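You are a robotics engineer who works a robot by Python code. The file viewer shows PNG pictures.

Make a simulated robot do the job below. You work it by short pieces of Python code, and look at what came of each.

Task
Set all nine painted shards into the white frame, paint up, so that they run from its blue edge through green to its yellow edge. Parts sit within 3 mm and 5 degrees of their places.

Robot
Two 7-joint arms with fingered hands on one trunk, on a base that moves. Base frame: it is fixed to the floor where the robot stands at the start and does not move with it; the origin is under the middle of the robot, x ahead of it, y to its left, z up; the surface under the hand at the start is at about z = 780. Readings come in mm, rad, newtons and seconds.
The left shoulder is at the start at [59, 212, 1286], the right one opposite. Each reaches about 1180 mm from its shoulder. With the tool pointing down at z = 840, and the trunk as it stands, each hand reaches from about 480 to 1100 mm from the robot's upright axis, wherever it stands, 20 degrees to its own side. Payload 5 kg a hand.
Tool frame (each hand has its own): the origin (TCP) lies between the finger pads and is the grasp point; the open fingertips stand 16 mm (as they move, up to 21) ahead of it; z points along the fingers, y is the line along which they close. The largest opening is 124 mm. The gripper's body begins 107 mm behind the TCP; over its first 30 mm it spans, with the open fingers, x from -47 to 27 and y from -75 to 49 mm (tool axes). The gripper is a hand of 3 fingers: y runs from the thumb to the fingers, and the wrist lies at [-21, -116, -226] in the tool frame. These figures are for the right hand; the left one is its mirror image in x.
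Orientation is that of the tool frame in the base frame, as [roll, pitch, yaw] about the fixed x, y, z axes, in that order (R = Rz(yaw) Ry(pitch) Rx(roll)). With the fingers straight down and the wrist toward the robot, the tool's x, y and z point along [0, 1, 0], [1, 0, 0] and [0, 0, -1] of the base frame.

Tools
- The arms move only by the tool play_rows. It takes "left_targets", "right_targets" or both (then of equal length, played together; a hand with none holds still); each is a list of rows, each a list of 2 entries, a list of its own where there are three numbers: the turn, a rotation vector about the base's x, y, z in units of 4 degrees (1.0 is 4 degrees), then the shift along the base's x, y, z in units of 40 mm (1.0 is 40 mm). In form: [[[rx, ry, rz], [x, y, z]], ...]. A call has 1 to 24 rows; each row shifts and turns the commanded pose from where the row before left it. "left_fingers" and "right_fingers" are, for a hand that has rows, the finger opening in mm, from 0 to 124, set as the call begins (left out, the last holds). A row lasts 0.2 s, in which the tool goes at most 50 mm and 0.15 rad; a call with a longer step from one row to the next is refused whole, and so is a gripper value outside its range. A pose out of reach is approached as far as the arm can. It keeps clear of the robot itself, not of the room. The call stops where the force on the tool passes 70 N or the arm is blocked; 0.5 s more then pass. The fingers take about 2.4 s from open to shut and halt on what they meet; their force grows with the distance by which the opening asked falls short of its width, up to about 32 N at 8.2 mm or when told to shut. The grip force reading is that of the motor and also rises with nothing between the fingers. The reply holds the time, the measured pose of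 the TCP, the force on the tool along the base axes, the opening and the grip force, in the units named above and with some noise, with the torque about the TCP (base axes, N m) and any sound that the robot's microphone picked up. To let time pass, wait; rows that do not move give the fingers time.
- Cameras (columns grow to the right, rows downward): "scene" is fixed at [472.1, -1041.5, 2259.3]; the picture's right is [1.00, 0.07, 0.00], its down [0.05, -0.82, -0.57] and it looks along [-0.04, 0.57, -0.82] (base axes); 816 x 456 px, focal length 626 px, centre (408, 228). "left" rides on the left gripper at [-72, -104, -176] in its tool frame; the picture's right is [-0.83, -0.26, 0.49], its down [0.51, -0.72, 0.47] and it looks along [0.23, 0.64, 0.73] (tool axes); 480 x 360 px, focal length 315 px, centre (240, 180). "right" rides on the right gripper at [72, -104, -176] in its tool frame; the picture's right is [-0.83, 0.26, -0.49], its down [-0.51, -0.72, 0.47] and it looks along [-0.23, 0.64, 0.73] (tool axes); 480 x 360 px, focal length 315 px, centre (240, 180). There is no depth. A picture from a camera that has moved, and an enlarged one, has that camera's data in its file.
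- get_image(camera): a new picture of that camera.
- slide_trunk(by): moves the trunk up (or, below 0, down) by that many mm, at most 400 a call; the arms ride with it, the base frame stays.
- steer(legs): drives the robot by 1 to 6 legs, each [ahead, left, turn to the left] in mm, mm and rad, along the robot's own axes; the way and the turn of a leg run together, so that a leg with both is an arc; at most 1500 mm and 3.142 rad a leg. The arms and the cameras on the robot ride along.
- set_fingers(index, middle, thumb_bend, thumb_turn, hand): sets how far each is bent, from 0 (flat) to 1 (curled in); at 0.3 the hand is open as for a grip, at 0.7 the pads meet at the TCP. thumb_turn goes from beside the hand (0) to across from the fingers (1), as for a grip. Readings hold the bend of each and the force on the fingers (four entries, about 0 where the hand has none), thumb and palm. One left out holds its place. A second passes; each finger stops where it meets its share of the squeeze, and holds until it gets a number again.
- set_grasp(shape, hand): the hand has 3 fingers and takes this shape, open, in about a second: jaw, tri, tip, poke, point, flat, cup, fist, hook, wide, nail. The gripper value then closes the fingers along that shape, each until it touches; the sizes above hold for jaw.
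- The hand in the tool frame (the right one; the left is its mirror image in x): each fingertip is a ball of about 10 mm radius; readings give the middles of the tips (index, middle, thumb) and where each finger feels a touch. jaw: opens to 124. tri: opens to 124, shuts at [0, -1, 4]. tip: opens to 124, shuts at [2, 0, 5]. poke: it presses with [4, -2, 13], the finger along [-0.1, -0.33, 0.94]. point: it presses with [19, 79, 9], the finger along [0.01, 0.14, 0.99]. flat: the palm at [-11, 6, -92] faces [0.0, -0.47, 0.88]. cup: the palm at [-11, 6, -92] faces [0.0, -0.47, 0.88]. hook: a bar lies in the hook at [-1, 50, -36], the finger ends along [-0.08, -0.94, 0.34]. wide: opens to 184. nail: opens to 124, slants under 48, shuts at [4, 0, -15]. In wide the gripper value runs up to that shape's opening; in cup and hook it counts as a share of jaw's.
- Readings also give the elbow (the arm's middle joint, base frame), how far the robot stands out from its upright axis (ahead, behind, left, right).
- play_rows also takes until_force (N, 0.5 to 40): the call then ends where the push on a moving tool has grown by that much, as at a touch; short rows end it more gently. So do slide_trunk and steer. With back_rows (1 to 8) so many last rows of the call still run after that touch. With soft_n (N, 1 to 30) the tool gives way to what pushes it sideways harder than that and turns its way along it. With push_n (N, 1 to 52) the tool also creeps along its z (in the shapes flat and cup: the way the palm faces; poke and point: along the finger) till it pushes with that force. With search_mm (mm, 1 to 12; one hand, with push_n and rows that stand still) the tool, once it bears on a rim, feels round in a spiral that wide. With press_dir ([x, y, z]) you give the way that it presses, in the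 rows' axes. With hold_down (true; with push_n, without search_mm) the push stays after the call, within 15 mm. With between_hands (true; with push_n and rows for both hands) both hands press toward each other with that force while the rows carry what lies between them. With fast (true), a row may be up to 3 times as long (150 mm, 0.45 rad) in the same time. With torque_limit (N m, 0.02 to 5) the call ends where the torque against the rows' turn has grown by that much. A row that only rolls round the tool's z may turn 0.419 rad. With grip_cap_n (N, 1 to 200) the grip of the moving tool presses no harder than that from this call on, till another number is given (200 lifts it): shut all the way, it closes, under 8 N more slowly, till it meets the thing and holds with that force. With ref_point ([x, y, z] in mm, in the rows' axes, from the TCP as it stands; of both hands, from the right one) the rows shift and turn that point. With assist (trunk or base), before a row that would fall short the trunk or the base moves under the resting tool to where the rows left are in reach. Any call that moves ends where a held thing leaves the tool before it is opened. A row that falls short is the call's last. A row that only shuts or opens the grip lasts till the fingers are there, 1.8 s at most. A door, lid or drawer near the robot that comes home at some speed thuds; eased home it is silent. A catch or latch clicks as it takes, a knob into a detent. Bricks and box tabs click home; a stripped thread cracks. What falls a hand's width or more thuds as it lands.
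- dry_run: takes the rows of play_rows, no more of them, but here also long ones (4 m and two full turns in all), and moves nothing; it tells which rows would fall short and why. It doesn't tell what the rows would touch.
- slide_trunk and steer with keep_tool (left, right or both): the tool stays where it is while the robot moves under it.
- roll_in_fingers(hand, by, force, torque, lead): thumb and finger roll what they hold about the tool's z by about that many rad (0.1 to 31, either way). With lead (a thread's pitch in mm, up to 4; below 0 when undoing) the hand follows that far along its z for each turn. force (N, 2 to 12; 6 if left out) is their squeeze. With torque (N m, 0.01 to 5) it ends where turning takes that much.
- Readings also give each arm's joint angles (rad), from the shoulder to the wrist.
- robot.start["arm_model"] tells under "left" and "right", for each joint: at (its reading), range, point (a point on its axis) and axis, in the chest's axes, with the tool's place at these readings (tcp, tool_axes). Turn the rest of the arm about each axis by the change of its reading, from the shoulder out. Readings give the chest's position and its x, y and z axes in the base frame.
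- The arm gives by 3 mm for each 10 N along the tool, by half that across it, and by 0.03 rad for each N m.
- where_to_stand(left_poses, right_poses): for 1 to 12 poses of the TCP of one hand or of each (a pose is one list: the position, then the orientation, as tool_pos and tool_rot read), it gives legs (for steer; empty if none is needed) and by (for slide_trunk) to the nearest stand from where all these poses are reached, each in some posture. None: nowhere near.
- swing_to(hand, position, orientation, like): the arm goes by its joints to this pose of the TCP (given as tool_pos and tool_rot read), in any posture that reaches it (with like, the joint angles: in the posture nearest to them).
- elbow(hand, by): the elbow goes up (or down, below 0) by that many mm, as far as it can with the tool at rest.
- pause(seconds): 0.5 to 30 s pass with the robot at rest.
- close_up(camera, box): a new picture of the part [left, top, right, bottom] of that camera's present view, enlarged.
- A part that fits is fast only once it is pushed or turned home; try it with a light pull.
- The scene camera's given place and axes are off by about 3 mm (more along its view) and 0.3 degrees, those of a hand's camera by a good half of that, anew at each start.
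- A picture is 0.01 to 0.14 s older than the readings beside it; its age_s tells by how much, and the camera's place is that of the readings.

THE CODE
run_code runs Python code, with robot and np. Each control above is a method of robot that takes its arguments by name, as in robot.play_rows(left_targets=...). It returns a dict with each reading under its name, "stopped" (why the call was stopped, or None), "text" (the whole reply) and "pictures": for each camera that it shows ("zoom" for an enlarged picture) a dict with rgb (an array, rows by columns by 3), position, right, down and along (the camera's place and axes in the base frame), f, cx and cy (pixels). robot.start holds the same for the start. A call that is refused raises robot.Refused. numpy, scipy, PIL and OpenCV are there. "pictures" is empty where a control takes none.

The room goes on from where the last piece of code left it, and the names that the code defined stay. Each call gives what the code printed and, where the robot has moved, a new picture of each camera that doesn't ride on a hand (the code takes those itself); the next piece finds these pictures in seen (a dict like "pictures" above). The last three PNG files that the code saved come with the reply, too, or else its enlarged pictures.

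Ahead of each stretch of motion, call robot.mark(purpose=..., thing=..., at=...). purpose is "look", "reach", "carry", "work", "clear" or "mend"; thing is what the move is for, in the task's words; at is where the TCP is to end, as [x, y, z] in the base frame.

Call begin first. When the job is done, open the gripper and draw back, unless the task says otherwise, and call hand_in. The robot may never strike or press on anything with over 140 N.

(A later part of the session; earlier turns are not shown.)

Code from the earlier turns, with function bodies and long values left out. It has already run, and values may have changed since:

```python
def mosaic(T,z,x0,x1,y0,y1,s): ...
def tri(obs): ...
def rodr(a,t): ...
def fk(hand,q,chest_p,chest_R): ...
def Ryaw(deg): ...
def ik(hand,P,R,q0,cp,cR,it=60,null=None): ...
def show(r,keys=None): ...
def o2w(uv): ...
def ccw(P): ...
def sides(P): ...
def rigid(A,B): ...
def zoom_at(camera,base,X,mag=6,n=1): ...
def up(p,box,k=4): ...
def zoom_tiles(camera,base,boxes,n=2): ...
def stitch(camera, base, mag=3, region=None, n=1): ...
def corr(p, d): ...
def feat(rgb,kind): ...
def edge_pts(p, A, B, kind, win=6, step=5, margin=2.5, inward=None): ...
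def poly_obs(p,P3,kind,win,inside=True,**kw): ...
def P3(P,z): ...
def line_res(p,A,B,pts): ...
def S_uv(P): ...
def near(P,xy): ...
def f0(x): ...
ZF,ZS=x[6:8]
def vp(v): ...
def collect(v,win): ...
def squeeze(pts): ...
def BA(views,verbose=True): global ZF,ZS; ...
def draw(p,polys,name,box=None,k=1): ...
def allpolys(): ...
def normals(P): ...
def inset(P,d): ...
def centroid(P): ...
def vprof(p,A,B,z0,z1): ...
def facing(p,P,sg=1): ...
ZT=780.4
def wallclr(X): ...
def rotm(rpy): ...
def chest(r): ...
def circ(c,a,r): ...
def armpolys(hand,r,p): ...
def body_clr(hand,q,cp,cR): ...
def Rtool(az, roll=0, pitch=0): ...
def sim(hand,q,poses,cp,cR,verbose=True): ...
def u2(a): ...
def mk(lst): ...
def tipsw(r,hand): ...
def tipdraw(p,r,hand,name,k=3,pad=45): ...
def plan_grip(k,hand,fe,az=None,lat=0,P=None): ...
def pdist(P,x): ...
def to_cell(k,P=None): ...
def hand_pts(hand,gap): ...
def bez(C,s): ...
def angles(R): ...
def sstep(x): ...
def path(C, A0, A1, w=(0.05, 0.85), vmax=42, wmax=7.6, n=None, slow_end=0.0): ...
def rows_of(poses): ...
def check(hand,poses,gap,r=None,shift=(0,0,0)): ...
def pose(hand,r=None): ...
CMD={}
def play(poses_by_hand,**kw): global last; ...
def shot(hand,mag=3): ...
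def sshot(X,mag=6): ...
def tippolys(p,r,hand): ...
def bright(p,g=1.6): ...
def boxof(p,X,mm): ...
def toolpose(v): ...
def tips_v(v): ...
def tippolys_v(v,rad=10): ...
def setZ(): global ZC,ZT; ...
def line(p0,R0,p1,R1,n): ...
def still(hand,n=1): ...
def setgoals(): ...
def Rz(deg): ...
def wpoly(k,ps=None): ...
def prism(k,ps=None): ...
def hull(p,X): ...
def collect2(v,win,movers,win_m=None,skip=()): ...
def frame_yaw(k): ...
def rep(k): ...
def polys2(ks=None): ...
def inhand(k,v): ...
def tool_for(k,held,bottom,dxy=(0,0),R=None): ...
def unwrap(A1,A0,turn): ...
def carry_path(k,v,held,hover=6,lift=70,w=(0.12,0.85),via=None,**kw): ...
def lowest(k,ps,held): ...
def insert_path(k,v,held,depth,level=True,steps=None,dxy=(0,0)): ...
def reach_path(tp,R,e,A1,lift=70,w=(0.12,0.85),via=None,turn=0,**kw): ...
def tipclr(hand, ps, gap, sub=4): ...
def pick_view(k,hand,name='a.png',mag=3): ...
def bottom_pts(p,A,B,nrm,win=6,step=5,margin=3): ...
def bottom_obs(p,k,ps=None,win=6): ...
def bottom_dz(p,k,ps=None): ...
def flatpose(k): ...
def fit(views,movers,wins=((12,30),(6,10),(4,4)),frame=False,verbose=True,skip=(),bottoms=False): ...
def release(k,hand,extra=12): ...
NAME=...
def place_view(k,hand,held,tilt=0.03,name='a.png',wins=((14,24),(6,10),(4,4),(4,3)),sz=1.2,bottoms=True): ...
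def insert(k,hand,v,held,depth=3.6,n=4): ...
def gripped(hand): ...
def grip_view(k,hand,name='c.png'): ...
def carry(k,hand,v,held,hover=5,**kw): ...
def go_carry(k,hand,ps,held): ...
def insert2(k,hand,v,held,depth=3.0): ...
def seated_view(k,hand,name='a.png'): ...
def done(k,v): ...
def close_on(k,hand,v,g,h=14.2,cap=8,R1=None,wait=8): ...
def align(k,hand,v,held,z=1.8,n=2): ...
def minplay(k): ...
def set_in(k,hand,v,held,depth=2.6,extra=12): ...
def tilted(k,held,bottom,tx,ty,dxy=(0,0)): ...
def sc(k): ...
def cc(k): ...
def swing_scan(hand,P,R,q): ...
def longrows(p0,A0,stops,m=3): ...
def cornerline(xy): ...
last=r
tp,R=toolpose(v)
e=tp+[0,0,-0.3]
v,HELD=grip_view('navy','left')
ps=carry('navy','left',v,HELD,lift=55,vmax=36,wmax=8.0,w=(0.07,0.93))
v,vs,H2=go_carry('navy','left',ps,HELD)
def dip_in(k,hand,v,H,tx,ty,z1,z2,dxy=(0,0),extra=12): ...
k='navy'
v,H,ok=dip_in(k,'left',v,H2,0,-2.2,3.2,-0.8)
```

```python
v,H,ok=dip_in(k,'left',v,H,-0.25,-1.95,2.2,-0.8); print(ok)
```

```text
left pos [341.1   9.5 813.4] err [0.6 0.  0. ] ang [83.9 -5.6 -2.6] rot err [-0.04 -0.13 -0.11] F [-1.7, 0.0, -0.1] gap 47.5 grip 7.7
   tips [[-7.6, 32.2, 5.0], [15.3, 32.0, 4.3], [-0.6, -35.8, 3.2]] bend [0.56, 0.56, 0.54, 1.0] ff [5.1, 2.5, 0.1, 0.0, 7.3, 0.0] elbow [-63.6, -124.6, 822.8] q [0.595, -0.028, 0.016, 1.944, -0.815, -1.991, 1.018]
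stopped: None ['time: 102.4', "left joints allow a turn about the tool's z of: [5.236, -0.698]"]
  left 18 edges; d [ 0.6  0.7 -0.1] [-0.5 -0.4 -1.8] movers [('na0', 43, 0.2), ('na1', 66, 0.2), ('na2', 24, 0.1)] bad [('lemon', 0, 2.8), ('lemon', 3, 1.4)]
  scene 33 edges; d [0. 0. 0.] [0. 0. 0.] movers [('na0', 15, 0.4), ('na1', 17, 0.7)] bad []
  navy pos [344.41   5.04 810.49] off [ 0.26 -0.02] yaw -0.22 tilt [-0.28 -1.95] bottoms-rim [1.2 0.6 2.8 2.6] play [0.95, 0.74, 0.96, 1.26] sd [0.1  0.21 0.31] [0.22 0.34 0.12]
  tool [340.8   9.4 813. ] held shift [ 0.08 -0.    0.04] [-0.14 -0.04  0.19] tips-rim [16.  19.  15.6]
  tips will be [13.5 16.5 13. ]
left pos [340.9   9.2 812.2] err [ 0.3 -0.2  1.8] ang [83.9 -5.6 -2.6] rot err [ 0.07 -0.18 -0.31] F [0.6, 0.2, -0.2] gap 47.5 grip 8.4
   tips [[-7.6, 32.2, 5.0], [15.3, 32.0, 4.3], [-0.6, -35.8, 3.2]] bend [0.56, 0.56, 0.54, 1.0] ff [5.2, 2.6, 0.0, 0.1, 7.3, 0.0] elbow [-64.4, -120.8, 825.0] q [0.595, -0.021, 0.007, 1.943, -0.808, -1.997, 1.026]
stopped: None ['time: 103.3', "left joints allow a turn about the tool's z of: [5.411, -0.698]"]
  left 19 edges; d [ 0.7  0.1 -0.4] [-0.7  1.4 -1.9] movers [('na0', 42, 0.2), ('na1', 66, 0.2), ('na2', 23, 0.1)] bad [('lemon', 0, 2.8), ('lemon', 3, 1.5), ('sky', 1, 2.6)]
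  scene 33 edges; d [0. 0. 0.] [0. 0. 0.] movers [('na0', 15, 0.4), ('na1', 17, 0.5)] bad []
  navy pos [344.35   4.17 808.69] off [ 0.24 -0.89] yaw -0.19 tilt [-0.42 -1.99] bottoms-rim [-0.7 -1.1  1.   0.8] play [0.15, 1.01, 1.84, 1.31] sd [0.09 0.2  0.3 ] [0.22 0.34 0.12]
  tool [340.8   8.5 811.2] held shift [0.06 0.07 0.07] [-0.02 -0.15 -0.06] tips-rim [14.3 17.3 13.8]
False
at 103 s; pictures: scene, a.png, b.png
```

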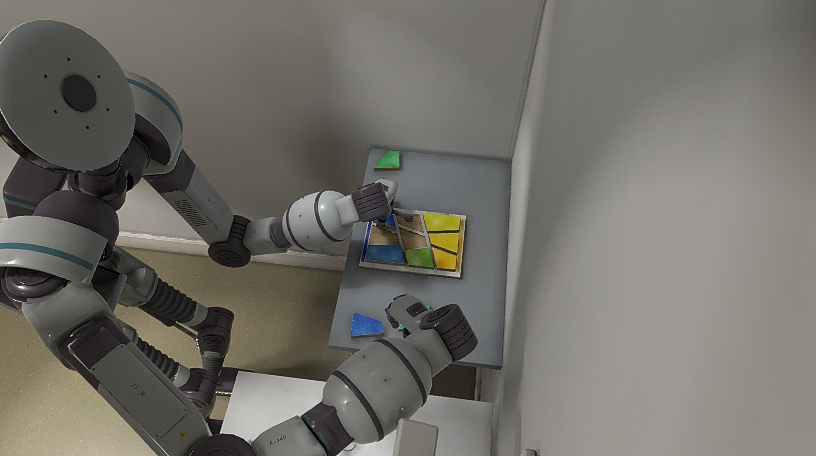

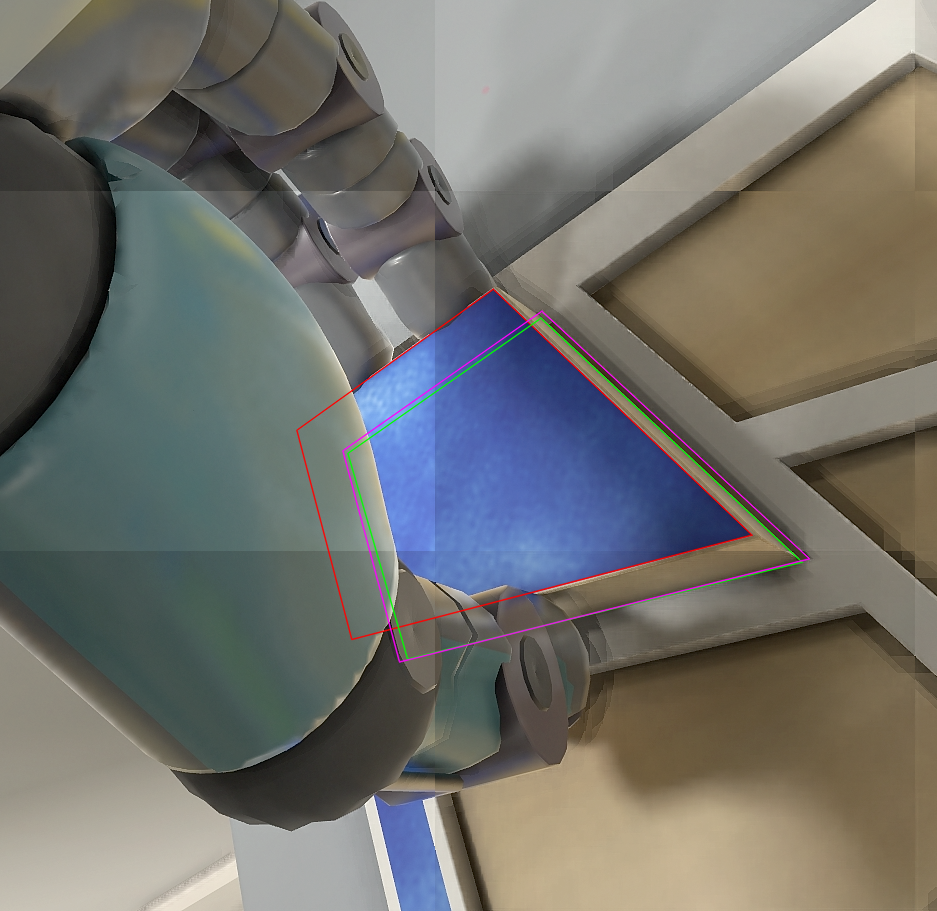

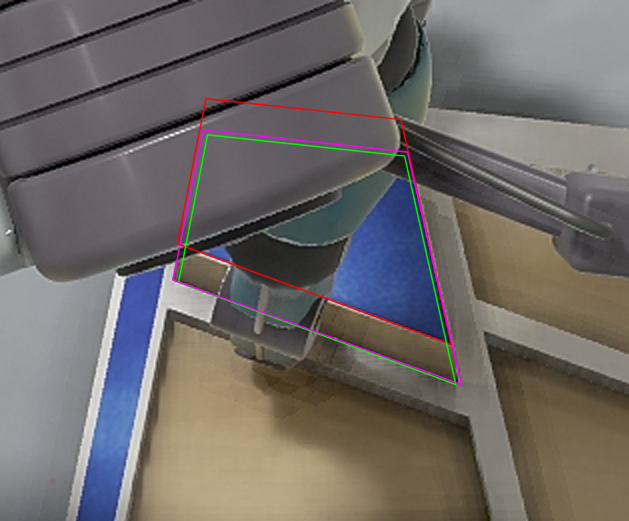

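```python
tp,R=toolpose(v); e=tp+[0,0.6,-1.0]
r=play({'left':line(tp,R,e,R,1)})
v,vs,H=place_view(k,'left',H,wins=((14,14),(4,4),(4,3)),sz=0.5,tilt=0.01,bottoms=False)
if minplay(k)>0 and (prism(k)[4:,2]-ZF).min()<-1.2:
    v=release(k,'left',12); ok=(prism(k)[4:,2]-ZF).max()<-3.5
    if ok: done(k,v)
```

```text
left pos [341.2  10.5 808.5] err [ 0.4  1.4 -1.7] ang [83.9 -5.6 -2.6] rot err [ 0.04 -0.17 -0.08] F [0.7, 0.3, -0.5] gap 47.5 grip 7.9
   tips [[-7.6, 32.2, 5.0], [15.3, 32.0, 4.3], [-0.6, -35.8, 3.2]] bend [0.56, 0.56, 0.55, 1.0] ff [4.8, 2.4, 0.0, 0.0, 7.0, 0.0] elbow [-64.4, -120.8, 825.0] q [0.593, -0.021, 0.009, 1.941, -0.806, -1.993, 1.028]
stopped: None ['time: 103.7', "left joints allow a turn about the tool's z of: [5.411, -0.698]"]
  left 18 edges; d [-0.1 -0.2 -1. ] [-1.1  0.2 -0. ] movers [('na0', 42, 0.2), ('na1', 66, 0.1), ('na2', 24, 0.0)] bad [('lemon', 0, 2.8), ('lemon', 3, 1.5)]
  scene 33 edges; d [0. 0. 0.] [0. 0. 0.] movers [('na0', 15, 0.3), ('na1', 17, 0.7)] bad [('c10', 2, 1.2)]
  navy pos [344.45   5.03 807.6 ] off [0.34 0.  ] yaw -0.37 tilt [-0.36 -2.06] bottoms-rim [-1.8 -2.3 -0.1 -0.2] play [0.87, 0.62, 0.85, 1.29] sd [0.1 0.2 0.3] [0.22 0.34 0.12]
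  tool [341.    9.4 810.3] held shift [ 0.05 -0.03  0.13] [-0.12  0.1   0.17] tips-rim [13.3 16.3 12.9]
left pos [341.2  10.6 808.4] err [ 0.4  1.5 -1.8] ang [83.9 -5.6 -2.6] rot err [ 0.04 -0.17 -0.08] F [0.5, -0.9, -0.6] gap 58.2 grip 0.0
   tips [[-8.7, 38.4, 5.5], [15.4, 38.5, 5.7], [0.0, -40.0, 3.6]] bend [0.51, 0.51, 0.51, 1.0] ff [0.1, 0.0, 0.1, 0.0, 0.0, 0.1] elbow [-64.0, -121.5, 824.9] q [0.593, -0.021, 0.009, 1.941, -0.806, -1.993, 1.028]
stopped: None ['time: 105.0', "left joints allow a turn about the tool's z of: [5.411, -0.698]"]
  left 18 edges; d [-0.1 -0.3 -0.9] [-1.   0.3  0. ] movers [('na0', 58, 0.2), ('na1', 65, 0.2), ('na2', 35, 0.0)] bad [('lemon', 0, 3.1), ('lemon', 3, 1.5)]
  scene 33 edges; d [0. 0. 0.] [0. 0. 0.] movers [('na0', 16, 0.4), ('na1', 17, 0.6)] bad []
  navy pos [345.26   5.14 804.14] off [ 0.97 -0.33] yaw -0.10 tilt [ 0.1  -0.27] bottoms-rim [-4.6 -4.8 -4.5 -4.4] play [0.98, 0.16, 1.26, 2.01] sd [0.11 0.27 0.43] [0.28 0.39 0.12]
  frame moved [ 0.05 -0.05] 0.01
  left 18 edges; d [-0.1 -0.3 -0.8] [-1.   0.3 -0. ] movers [('na0', 58, 0.9), ('na1', 65, 0.7), ('na2', 35, 0.6)] bad [('lemon', 0, 3.1), ('lemon', 3, 1.6)]
  scene 33 edges; d [0. 0. 0.] [0. 0. 0.] movers [('na0', 16, 0.4), ('na1', 17, 0.4)] bad []
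  navy pos [345.18   5.42 803.77] off [ 0.92 -0.11] yaw -0.29 tilt [ 0.01 -0.04] bottoms-rim [-5. -5. -5. -5.] play [1.01, 0.09, 0.95, 1.89] sd [0.06 0.07 0.05] [0.05 0.06 0.11]
at 105 s; pictures: scene, a.png, b.png
```

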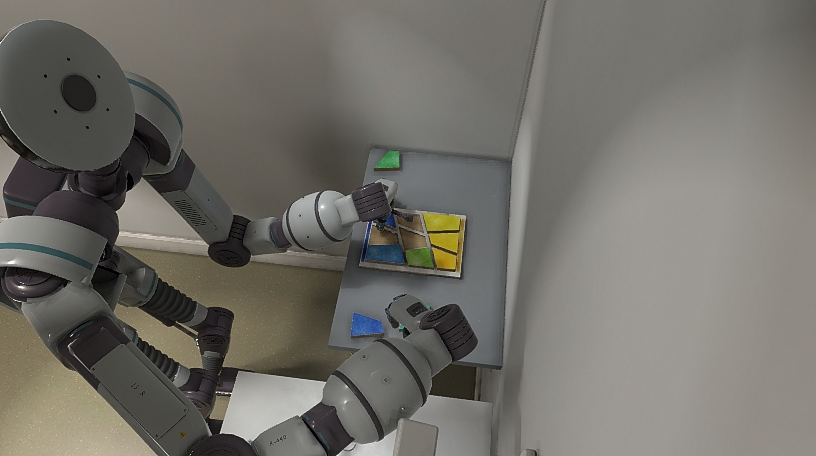

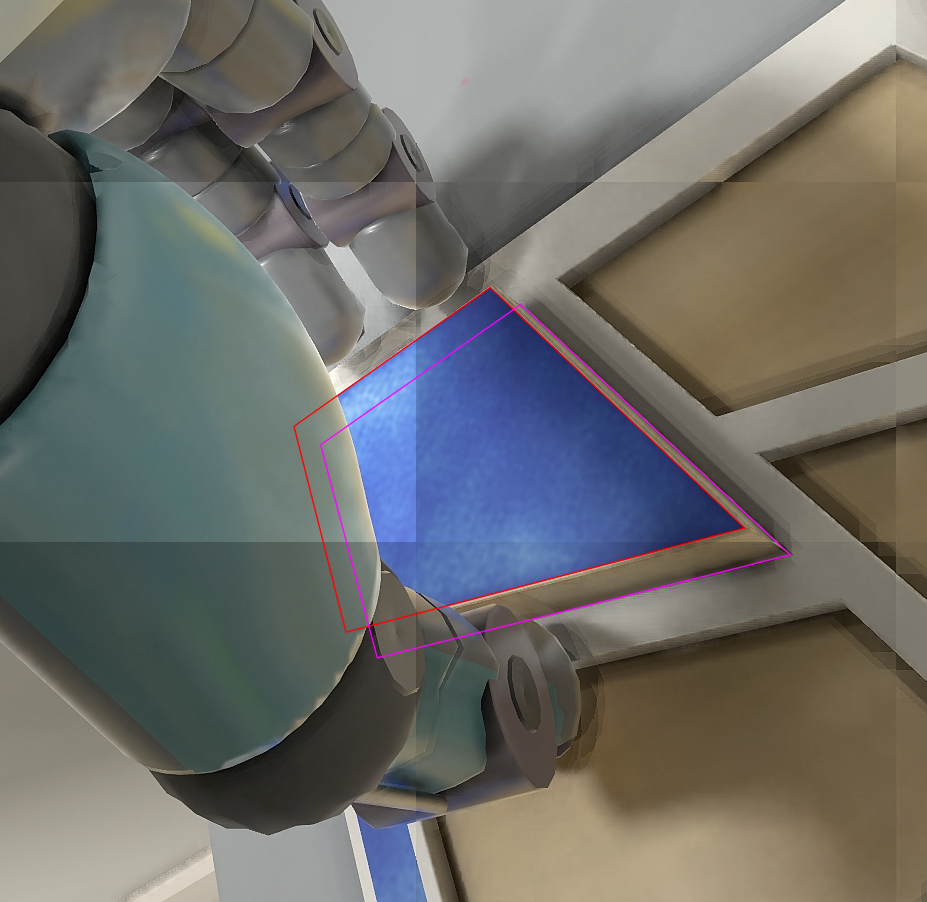

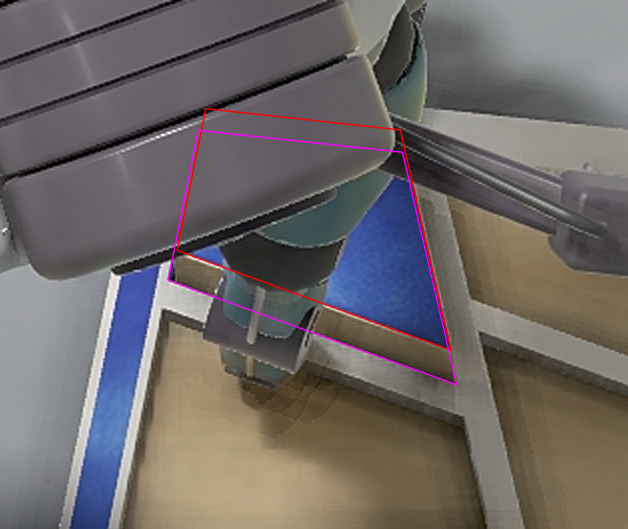

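```python
vL=v
for az in (162,165):
    for lat in (-3,0,3): 
        g=plan_grip('teal','right',2,az,lat); print(az,lat,g['xy'].round(1),g['gap'].round(1),g['ys'].round(1),g['margins'])
for az in (184,187):
    for lat in (-3,0,3): 
        g=plan_grip('blue','right',3,az,lat); print(az,lat,g['xy'].round(1),g['gap'].round(1),g['ys'].round(1),g['margins'])
gT=plan_grip('teal','right',2,162,0); gB=plan_grip('blue','right',3,185,0); gG=plan_grip('green','left',0,0,1); print(gG)
vR=shot('right',3); fit([vR],{},wins=((14,14),(4,4)))
tp,R=toolpose(vR); e=np.r_[gT['xy'],ZT+17+4.7]
pr_=path([tp,e+[0,-20,150],e+[0,0,90],e],angles(R),(162,0,-0.6),w=(0,0.7),slow_end=1,n=16)
tl,Rl=toolpose(vL); el=np.r_[gG['xy']+[0,-32],862]
pl_=path([tl,tl+[0,0,70],el+[0,-70,20],el],angles(Rl),(0,-6,-0.6),w=(0.12,0.9),n=16,slow_end=0.5)
check('right',pr_,68); check('left',pl_,76); print(tipclr('right',pr_,68),tipclr('left',pl_,76))
print(robot.dry_run(left_targets=rows_of(pl_),right_targets=rows_of(pr_))['text'])
print(robot.dry_run(right_targets=longrows(tp,angles(R),[(e,(162,0,0)),(np.array(cc('teal')),(81,0,0)),(np.array(sc('blue')),(185,0,0)),(np.array(cc('blue')),(181,0,0))],m=5))['text'])
cp,cR=chest(last); sim('right',np.array(last['right_joint angles']),mk([('teal',162,0,0),('blue',185,0,0)]),cp,cR)
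```

```text
162 -3 [ 445.  -296.3] 50.4 [ 33.1  35.2 -35.2] [(25, 44), (2, 67), (36, 44)]
162 0 [ 443.9 -299.1] 49.5 [ 32.7  34.8 -34.8] [(28, 41), (5, 64), (33, 47)]
162 3 [ 442.9 -301.9] 48.7 [ 32.2  34.3 -34.3] [(32, 38), (8, 61), (30, 50)]
165 -3 [ 445.6 -296.6] 49.8 [ 34.   34.9 -34.9] [(27, 42), (4, 65), (38, 42)]
165 0 [ 444.5 -299.4] 49.0 [ 33.6  34.5 -34.5] [(30, 39), (7, 62), (35, 45)]
165 3 [ 443.4 -302.2] 48.1 [ 33.2  34.  -34. ] [(33, 36), (10, 59), (32, 48)]
184 -3 [ 328.1 -332.1] 78.1 [ 49.1  47.5 -49.1] [(44, 23), (21, 47), (21, 13)]
184 0 [ 328.6 -335. ] 79.1 [ 49.6  48.  -49.6] [(47, 20), (24, 44), (18, 16)]
184 3 [ 329.1 -338. ] 80.1 [ 50.1  48.5 -50.1] [(50, 17), (27, 41), (15, 19)]
187 -3 [ 327.4 -332. ] 78.1 [ 49.   46.3 -49. ] [(47, 21), (23, 44), (24, 10)]
187 0 [ 327.9 -334.9] 79.1 [ 49.5  46.8 -49.5] [(50, 18), (26, 41), (21, 13)]
187 3 [ 328.4 -337.9] 80.1 [ 50.   47.3 -50. ] [(53, 15), (29, 38), (18, 16)]
{'k': 'green', 'hand': 'left', 'az': 0, 'xy': array([341.33311743, 226.8751901 ]), 'gap': np.float64(58.523358315481374), 'ys': array([ 39.26167916,  37.25252098, -39.26167916]), 'margins': [(17, 49), (40, 25), (46, 35)]}
  right 11 edges; d [-0.4 -0.1 -1.5] [0.3 0.1 0.4] movers [] bad []
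right rows 16 max step 27.6 4.3 err 0 {'el': 331, 'bul': 135, 'wr': 58, 'cam': 125, 'hand': 144} elbow [ 260. -613. 1153.] [ 1.69  0.24 -1.68  1.07  2.01 -1.58 -2.05]
left rows 16 max step 24.4 6.9 err 0 {'el': 130, 'bul': 53, 'wr': 43, 'cam': 168, 'hand': 50} elbow [-145.  104.  858.] [ 0.43  0.43  0.43  2.02  0.5  -1.53 -0.22]
{'teal': 9.0} {'navy': 10.9, 'frame': 3.7}
every row is in reach
left fingertips at the last pose, as now bent (base frame): [[380.0, 188.0, 856.0], [380.0, 213.0, 859.0], [300.0, 196.0, 857.0]]
right fingertips at the last pose, as now bent (base frame): [[400.0, -294.0, 796.0], [408.0, -270.0, 797.0], [487.0, -313.0, 796.0]]
right hand would fall short: row 9, 10, 11, 18, 19, 20 (row 9: the arm would meet the other arm; short by 4.0 mm and 0.017 rad; the last pose is in reach with the trunk moved by -200.0 mm; with assist the robot looks for a place from which the rows are in reach)
right fingertips at the last pose, as now bent (base frame): [[301.0, -65.0, 806.0], [302.0, -40.0, 807.0], [390.0, -54.0, 807.0]]
  teal err 0 elbow [ 260. -613. 1154.] {'el': 334, 'bul': 138, 'wr': 60, 'cam': 125} [ 1.69  0.24 -1.68  1.07  2.01 -1.57 -2.05]
  teal> err 0 elbow [ 276. -503. 1192.] {'el': 330, 'bul': 140, 'wr': 63, 'cam': 134} [ 1.8   0.01 -1.89  1.27  1.62 -0.58 -0.2 ]
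  blue err 0 elbow [ 249. -677. 1171.] {'el': 329, 'bul': 197, 'wr': 157, 'cam': 212} [ 1.73  0.38 -1.79  1.51  1.93 -1.58 -2.13]
  blue> err 0 elbow [ 249. -405. 1153.] {'el': 330, 'bul': 209, 'wr': 179, 'cam': 212} [ 1.69 -0.2  -1.74  0.9   1.99 -1.62 -2.08]
at 105 s; pictures: scene, 1116_zoom.png, 1117_zoom.png, 1118_zoom.png
```

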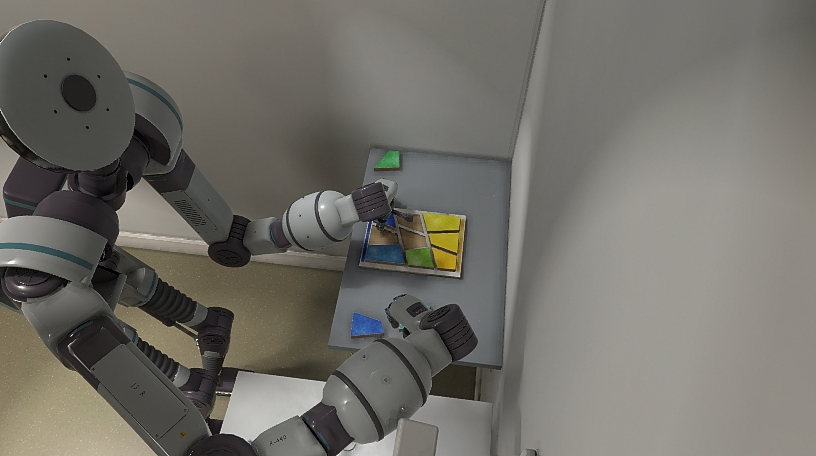

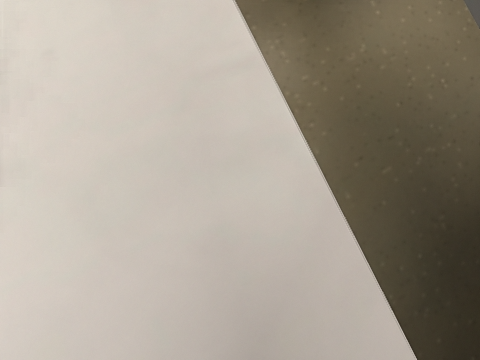

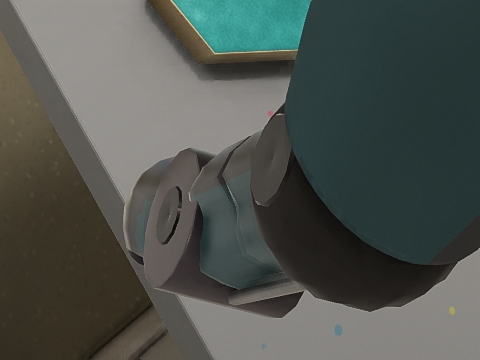

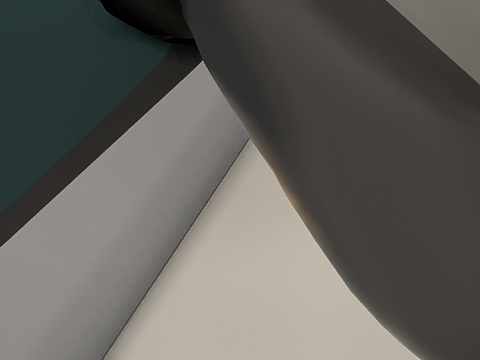

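```python
gT=plan_grip('teal','right',2,163,5); print(gT)
e=np.r_[gT['xy'],ZT+17+4.7]
pr_=path([tp,e+[0,-20,150],e+[0,0,90],e],angles(R),(163,0,-0.6),w=(0,0.7),slow_end=1,n=16)
robot.mark(purpose='reach',thing=NAME['teal'],at=e.tolist())
r=play({'right':pr_,'left':pl_},right_fingers=66,left_fingers=76); print(body_clr('left',r['left_joint angles'],*chest(r)))
v=pick_view('teal','right')
```

```text
{'k': 'teal', 'hand': 'right', 'az': 163, 'xy': array([ 442.32926913, -303.86855318]), 'gap': np.float64(47.867306148700834), 'ys': array([ 32.23981286,  33.93365307, -33.93365307]), 'margins': [(34, 35), (11, 59), (29, 51)]}
right pos [ 441.9 -303.6  800.3] err [-0.4  0.3 -1.3] ang [ 1.629e+02 -1.000e-01 -4.000e-01] rot err [-0.16 -0.12 -0.09] F [0.1, -0.4, 0.3] gap 66.5 grip 0.0
   tips [[9.1, 43.3, 5.8], [-15.9, 43.4, 4.4], [0.0, -44.1, 4.2]] bend [0.49, 0.49, 0.49, 1.0] ff [0.0, 0.1, 0.1, 0.0, 0.0, 0.0] elbow [258.4, -617.8, 1153.8] q [1.689, 0.246, -1.676, 1.077, 1.998, -1.587, -2.058]
left pos [343.3 195.9 860.7] err [ 2.   1.  -1.3] ang [ 0.2 -6.  -0.7] rot err [ 0.02 -0.06  0.18] F [0.5, -0.2, 0.4] gap 74.2 grip 0.0
   tips [[-8.4, 46.6, 4.8], [16.1, 47.1, 5.1], [0.4, -48.8, 4.1]] bend [0.46, 0.46, 0.46, 1.0] ff [0.0, 0.1, 0.0, 0.0, 0.0, 0.0] elbow [-163.9, 137.8, 876.7] q [0.382, 0.52, 0.38, 2.019, 0.55, -1.466, -0.124]
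stopped: None ['time: 108.7', "left joints allow a turn about the tool's z of: [3.491, -4.363]", "right joints allow a turn about the tool's z of: [1.571, -1.222]"]
{'el': 96, 'bul': 39, 'wr': 46, 'cam': 169}
  right 11 edges; d [-0.7 -0.5 -1.7] [0.5 0.  1.2] movers [('te0', 31, 0.1), ('te2', 46, 0.2), ('te3', 30, 0.1)] bad []
  scene 2 edges; d [0. 0. 0.] [0. 0. 0.] movers [] bad []
  teal pos [ 445.92 -299.9   796.05] off [  29.87 -306.65] yaw 80.71 tilt [-0.01  0.  ] bottoms-rim [-12.7 -12.7 -12.7 -12.7] play [-301.29, 30.91, 290.01, -60.1] sd [0.1  0.1  0.05] [0.06 0.06 0.14]
  tool [ 442.6 -304.9  802. ] [ 1.629e+02 -1.000e-01 -4.000e-01] tips above table [16.6 17.9 17.6]
at 109 s; pictures: scene, a.png
```

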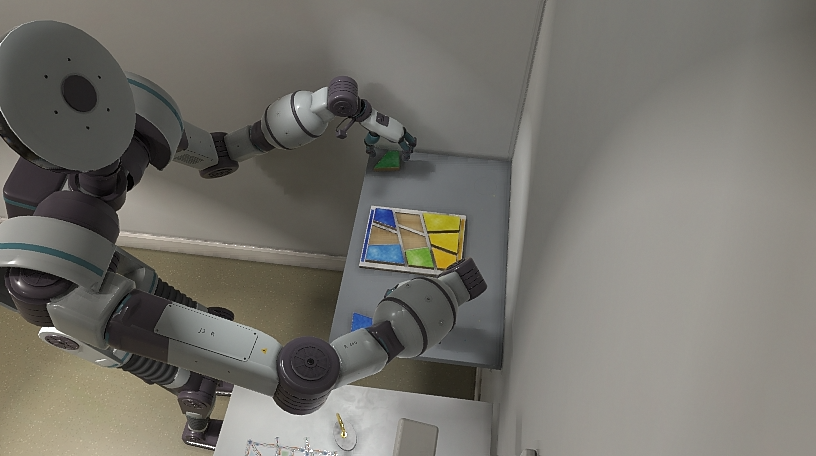

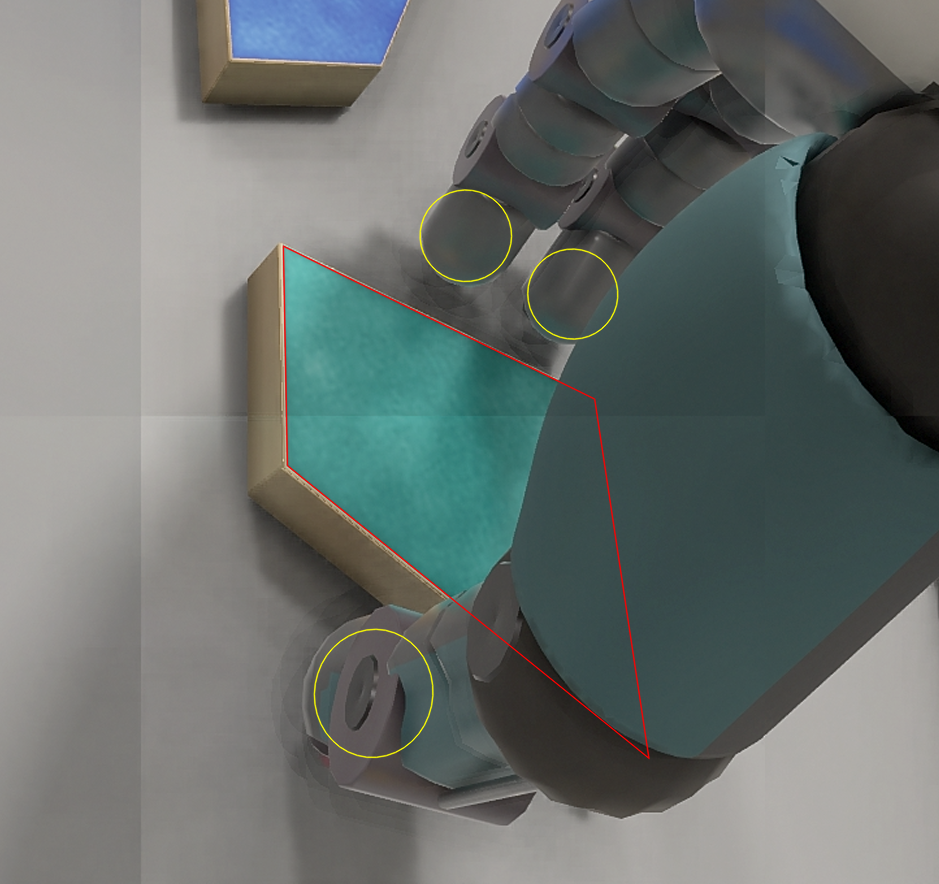

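```python
v,HELD=close_on('teal','right',v,gT,h=15.2)
if gripped('right'):
    ps=carry('teal','right',v,HELD,hover=5.5,lift=78,vmax=38)
    v,vs,H2=go_carry('teal','right',ps,HELD)
```

```text
correction [-0.3  1.  -2.3]
right pos [ 441.2 -301.9  798.2] err [-1.1  2.  -1.5] ang [ 1.629e+02 -1.000e-01 -4.000e-01] rot err [ 0.04  0.06 -0.03] F [0.0, 1.0, -0.3] gap 43.4 grip 8.1
   tips [[8.9, 28.8, 4.4], [-16.2, 32.8, 5.4], [0.2, -33.7, 3.6]] bend [0.57, 0.56, 0.55, 1.0] ff [4.1, 2.9, 0.0, 0.1, 6.5, 0.0] elbow [261.7, -614.1, 1152.0] q [1.686, 0.243, -1.676, 1.072, 1.995, -1.585, -2.059]
stopped: None ['time: 110.6', "right joints allow a turn about the tool's z of: [1.571, -1.222]"]
  right 11 edges; d [-0.3 -0.8 -0.8] [-1.3  0.7  0.1] movers [('te0', 27, 0.1), ('te2', 54, 0.1), ('te3', 40, 0.1)] bad []
  scene 2 edges; d [0. 0. 0.] [0. 0. 0.] movers [] bad []
  teal pos [ 445.7  -299.61  796.11] off [  29.73 -306.53] yaw 81.32 tilt [-0.17  0.56] bottoms-rim [-12.3 -12.9 -13.  -12.4] play [-301.44, 31.28, 289.44, -59.92] sd [0.37 0.27 0.72] [0.47 0.37 0.3 ]
  held [-4.6 -2.1  3.3] tips above table [15.3 14.3 15.7] touch [[7.2, 22.6, 5.3], [-16.5, 23.7, 4.8], [-1.3, -24.3, 3.7]]
right rows 19 max step 29.0 6.4 err 0 {'el': 324, 'bul': 139, 'wr': 61, 'cam': 125, 'hand': 153} elbow [ 275. -507. 1190.] [ 1.79  0.01 -1.87  1.29  1.59 -0.58 -0.19]
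[(444, -302, 779), (444, -301, 789), (443, -287, 814), (441, -264, 828), (439, -243, 835), (437, -224, 839), (436, -206, 842), (434, -189, 844), (432, -172, 846), (431, -156, 847), (429, -139, 847), (427, -123, 847), (426, -105, 846), (424, -87, 845), (422, -66, 843), (419, -44, 839), (417, -18, 830), (415, 0, 815), (415, 4, 802), (415, 4, 798)]
every row is in reach
right pos [412.1   5.7 813.5] err [-1.4 -0.6 -4. ] ang [81.8  0.3 -0.8] rot err [0.1  0.07 0.18] F [-0.2, -0.3, -0.1] gap 43.7 grip 7.6
   tips [[8.9, 28.8, 4.4], [-16.2, 32.8, 5.4], [0.3, -34.0, 4.2]] bend [0.57, 0.56, 0.55, 1.0] ff [4.2, 2.5, 0.1, 0.1, 6.5, 0.1] elbow [276.7, -508.0, 1187.4] q [1.787, 0.016, -1.871, 1.29, 1.592, -0.578, -0.19]
stopped: None ['time: 114.8', "right joints allow a turn about the tool's z of: [0.0, -1.222]"]
[[7.8, 22.2, 5.9], [-15.5, 24.1, 5.5], [-0.3, -25.1, 4.3]]
  right 27 edges; d [0.3 1.2 0. ] [ 1.4 -0.9  1.9] movers [('te0', 27, 0.0), ('te2', 54, 0.5), ('te3', 41, 0.1), ('teB0', 25, 0.3), ('teB3', 35, 0.2)] bad [('navy', 3, 2.0), ('lemon', 0, 2.1)]
  scene 21 edges; d [0. 0. 0.] [0. 0. 0.] movers [('te0', 4, 0.4), ('te1', 14, 0.2)] bad []
  teal pos [415.87   1.54 812.52] off [-2.09 -2.15] yaw -0.07 tilt [0.75 0.08] bottoms-rim [4.2 3.3 3.4 4.3] play [-1.75, 3.61, 3.27, -1.54] sd [0.09 0.19 0.36] [0.2  0.26 0.16]
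  tool [411.5   4.6 815.5] held shift [-0.13 -0.36 -0.26] [0.37 0.63 0.18] tips-rim [18.9 18.1 18.2]
at 115 s; pictures: scene, c.png, a.png, b.png
```

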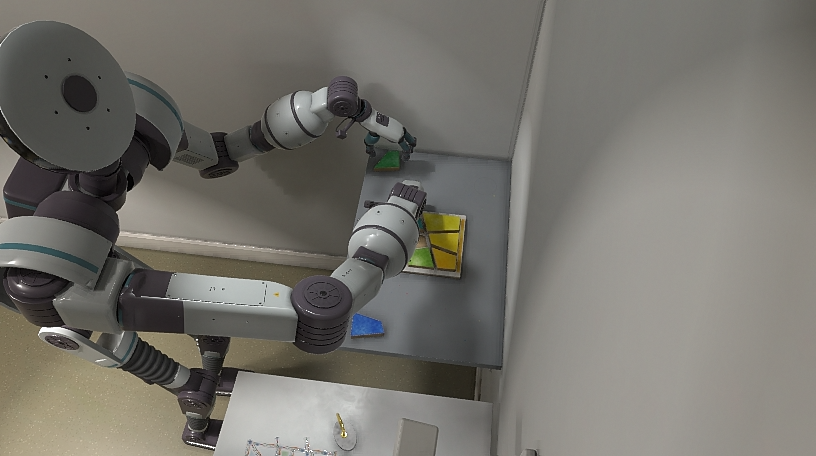

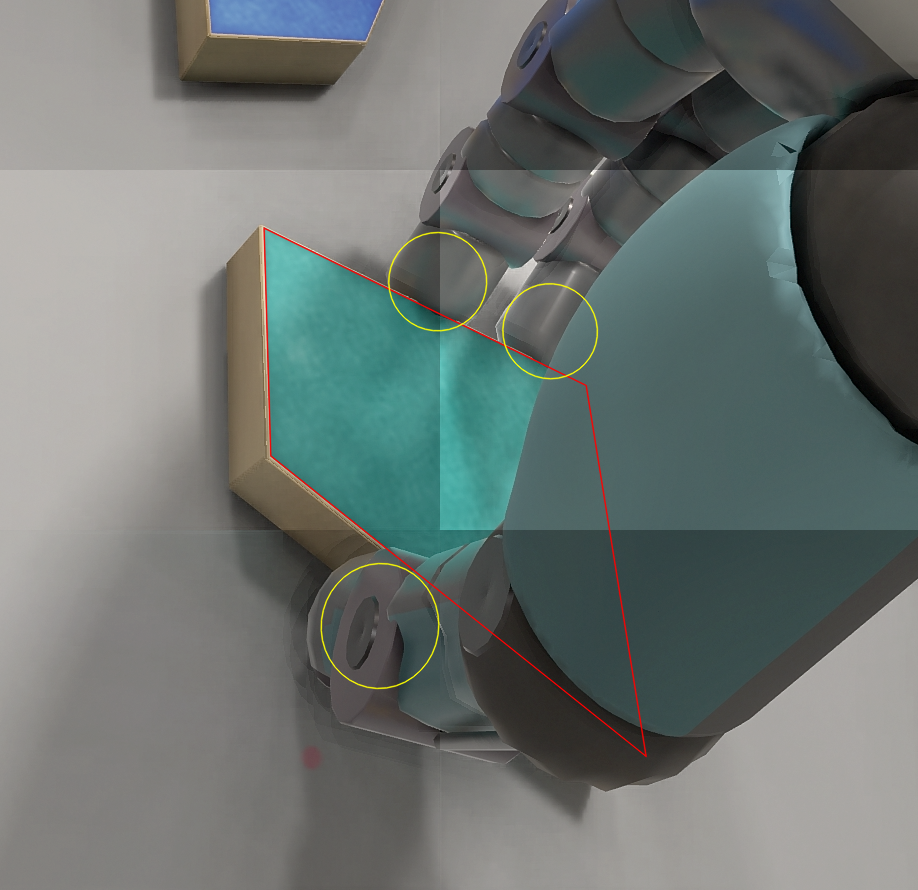

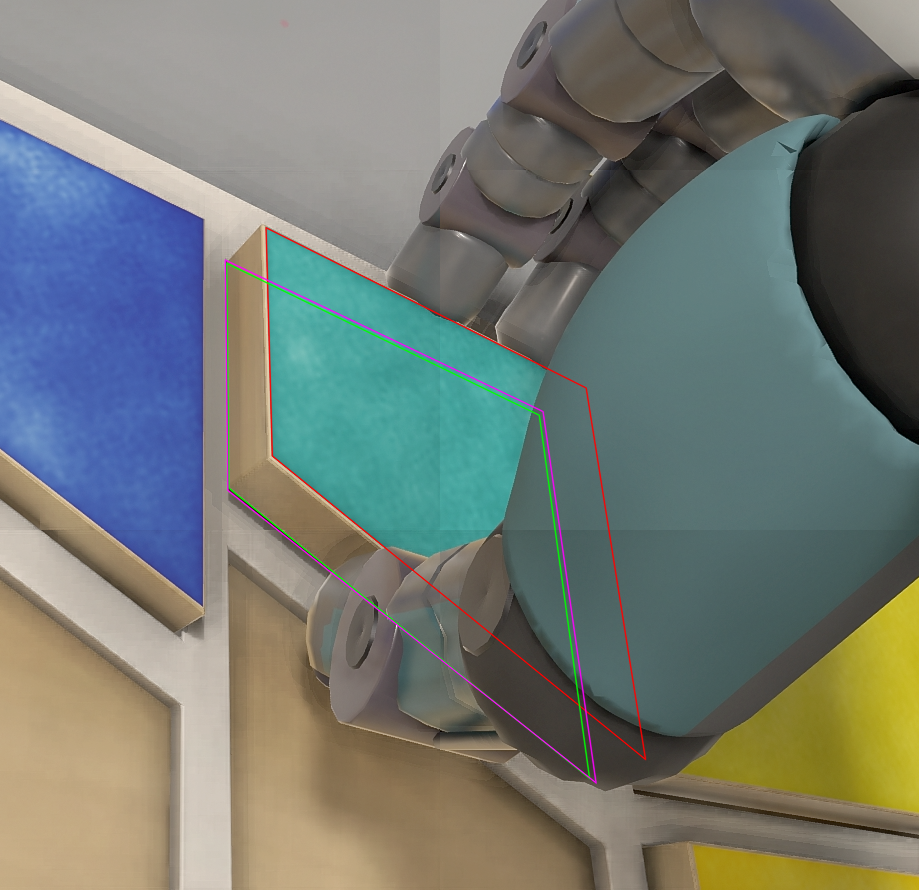

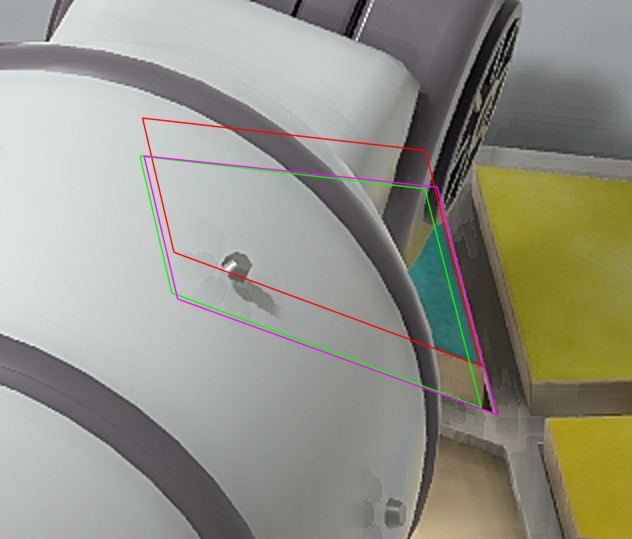

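```python
def dip(k,hand,v,H,tx,ty,z1,z2,dxy=(0,0)):
    tp,R=toolpose(v); e,Re=tilted(k,H,ZF+z1,tx,ty,dxy)
    robot.mark(purpose='carry',thing=NAME[k],at=(e+[0,0,z2-z1]).tolist())
    r=play({hand:line(tp,R,e,Re,2)})
    v,vs,H=place_view(k,hand,H,wins=((14,14),(4,4),(4,3)),sz=0.5,tilt=0.01,bottoms=False)
    if minplay(k)<-0.1: return v,H,False
    tp,R=toolpose(v); e,Re=tilted(k,H,ZF+z2,tx,ty,dxy); FT=np.array(last[hand+'_fingertips']); print('  tips will be',((e+FT@Re.T)[:,2]-ZF).round(1))
    r=play({hand:[(tp,R),(e+[0,0,(z1-z2)*0.65],Re),(e+[0,0,(z1-z2)*0.25],Re),(e,Re)]})
    v,vs,H=place_view(k,hand,H,wins=((14,14),(4,4),(4,3)),sz=0.5,tilt=0.01,bottoms=False)
    return v,H,minplay(k)>0.05
k='teal'; v,H,ok=dip(k,'right',v,H2,0,0,2.4,-1.2); print(ok)
if ok:
    robot.mark(purpose='clear',thing=NAME[k],at=CMD['right'][0].tolist())
    r=play({'right':still('right',3)},right_fingers=0,grip_cap_n=2)
    v,vs,H=place_view(k,'right',H,wins=((14,14),(4,4),(4,3)),sz=1,tilt=0.02,bottoms=False)
```

```text
right pos [415.5   9.2 815.2] err [2.2 2.5 1.1] ang [81.8  1.1 -0.9] rot err [-0.17 -0.01 -0.05] F [0.4, 0.1, -0.3] gap 43.7 grip 7.7
   tips [[8.9, 28.8, 4.4], [-16.2, 32.8, 5.4], [0.3, -34.0, 4.2]] bend [0.57, 0.56, 0.55, 1.0] ff [4.1, 2.6, 0.0, 0.1, 6.5, 0.0] elbow [277.3, -504.1, 1187.8] q [1.789, 0.01, -1.874, 1.286, 1.578, -0.571, -0.183]
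stopped: None ['time: 115.5', "right joints allow a turn about the tool's z of: [0.0, -1.222]"]
  right 26 edges; d [-0.9  1.3 -0.9] [0.7 1.9 2.2] movers [('te0', 27, 0.1), ('te2', 54, 0.3), ('te3', 41, 0.1)] bad [('navy', 3, 2.0), ('lemon', 0, 2.1)]
  scene 21 edges; d [0. 0. 0.] [0. 0. 0.] movers [('te0', 6, 0.5), ('te1', 15, 0.1)] bad []
  teal pos [418.71   3.83 812.17] off [0.91 0.16] yaw 0.01 tilt [ 0.19 -0.02] bottoms-rim [3.5 3.3 3.4 3.6] play [1.5, 0.12, 0.83, 1.96] sd [0.11 0.19 0.33] [0.19 0.38 0.22]
  tool [414.3   6.8 815.3] held shift [0.01 0.1  0.16] [-0.05  0.18 -0.09] tips-rim [18.6 18.2 17.9]
  tips will be [14.  13.6 13.2]
right pos [414.    9.  809.5] err [ 0.7  2.4 -1.1] ang [81.8  1.5 -1.2] rot err [ 0.12 -0.28  0.05] F [0.6, 0.2, 0.1] gap 43.7 grip 8.3
   tips [[8.9, 28.8, 4.4], [-16.2, 32.8, 5.4], [0.3, -34.0, 4.2]] bend [0.57, 0.56, 0.55, 1.0] ff [4.5, 2.6, 0.0, 0.1, 6.6, 0.0] elbow [278.7, -504.8, 1187.6] q [1.785, 0.009, -1.881, 1.288, 1.559, -0.56, -0.171]
stopped: None ['time: 116.4', "right joints allow a turn about the tool's z of: [0.0, -1.222]"]
  right 24 edges; d [ 0.3  1.8 -2. ] [ 0.   1.6 -0.2] movers [('te0', 27, 0.1), ('te2', 54, 0.3), ('te3', 41, 0.1)] bad [('navy', 3, 2.1), ('lemon', 0, 2.2)]
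  scene 21 edges; d [0. 0. 0.] [0. 0. 0.] movers [('te0', 6, 0.4), ('te1', 16, 0.1)] bad []
  teal pos [417.79   4.15 807.01] off [0.1  0.52] yaw 0.08 tilt [-0.18 -0.17] bottoms-rim [-1.9 -1.7 -1.6 -1.8] play [1.54, 0.76, 0.48, 1.23] sd [0.11 0.19 0.33] [0.19 0.38 0.22]
  tool [413.3   7.  810.2] held shift [0.   0.1  0.14] [-0.07  0.13 -0.07] tips-rim [13.6 13.3 12.7]
True
right pos [414.1   8.8 809.6] err [ 0.8  2.2 -1. ] ang [81.8  1.5 -1.2] rot err [ 0.12 -0.28  0.05] F [0.6, -0.3, -0.5] gap 43.5 grip 2.5
   tips [[7.4, 29.9, 5.0], [-16.4, 31.0, 3.9], [0.6, -34.4, 4.1]] bend [0.57, 0.56, 0.55, 1.0] ff [1.8, 1.2, 0.0, 0.1, 2.4, 0.0] elbow [278.7, -504.8, 1187.6] q [1.785, 0.009, -1.881, 1.288, 1.559, -0.56, -0.171]
stopped: None ['time: 117.4', "right joints allow a turn about the tool's z of: [0.0, -1.222]"]
  right 24 edges; d [ 0.4  1.8 -2. ] [ 0.1  1.7 -0.2] movers [('te0', 26, 0.1), ('te2', 58, 0.1), ('te3', 41, 0.2)] bad [('navy', 3, 2.1), ('lemon', 0, 2.2)]
  scene 21 edges; d [0. 0. 0.] [0. 0. 0.] movers [('te0', 6, 0.3), ('te1', 16, 0.1)] bad []
  teal pos [417.94   3.22 806.92] off [ 0.63 -0.19] yaw -0.16 tilt [-1.53 -0.9 ] bottoms-rim [-2.9 -1.3 -0.8 -2.5] play [0.94, 0.46, 1.08, 1.61] sd [0.12 0.23 0.4 ] [0.21 0.47 0.26]
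  tool [413.4   6.8 810.4] held shift [-0.15 -0.75  0.27] [-0.92 -1.2   0.23] tips-rim [13.2 15.  13. ]
at 117 s; pictures: scene, a.png, b.png
```

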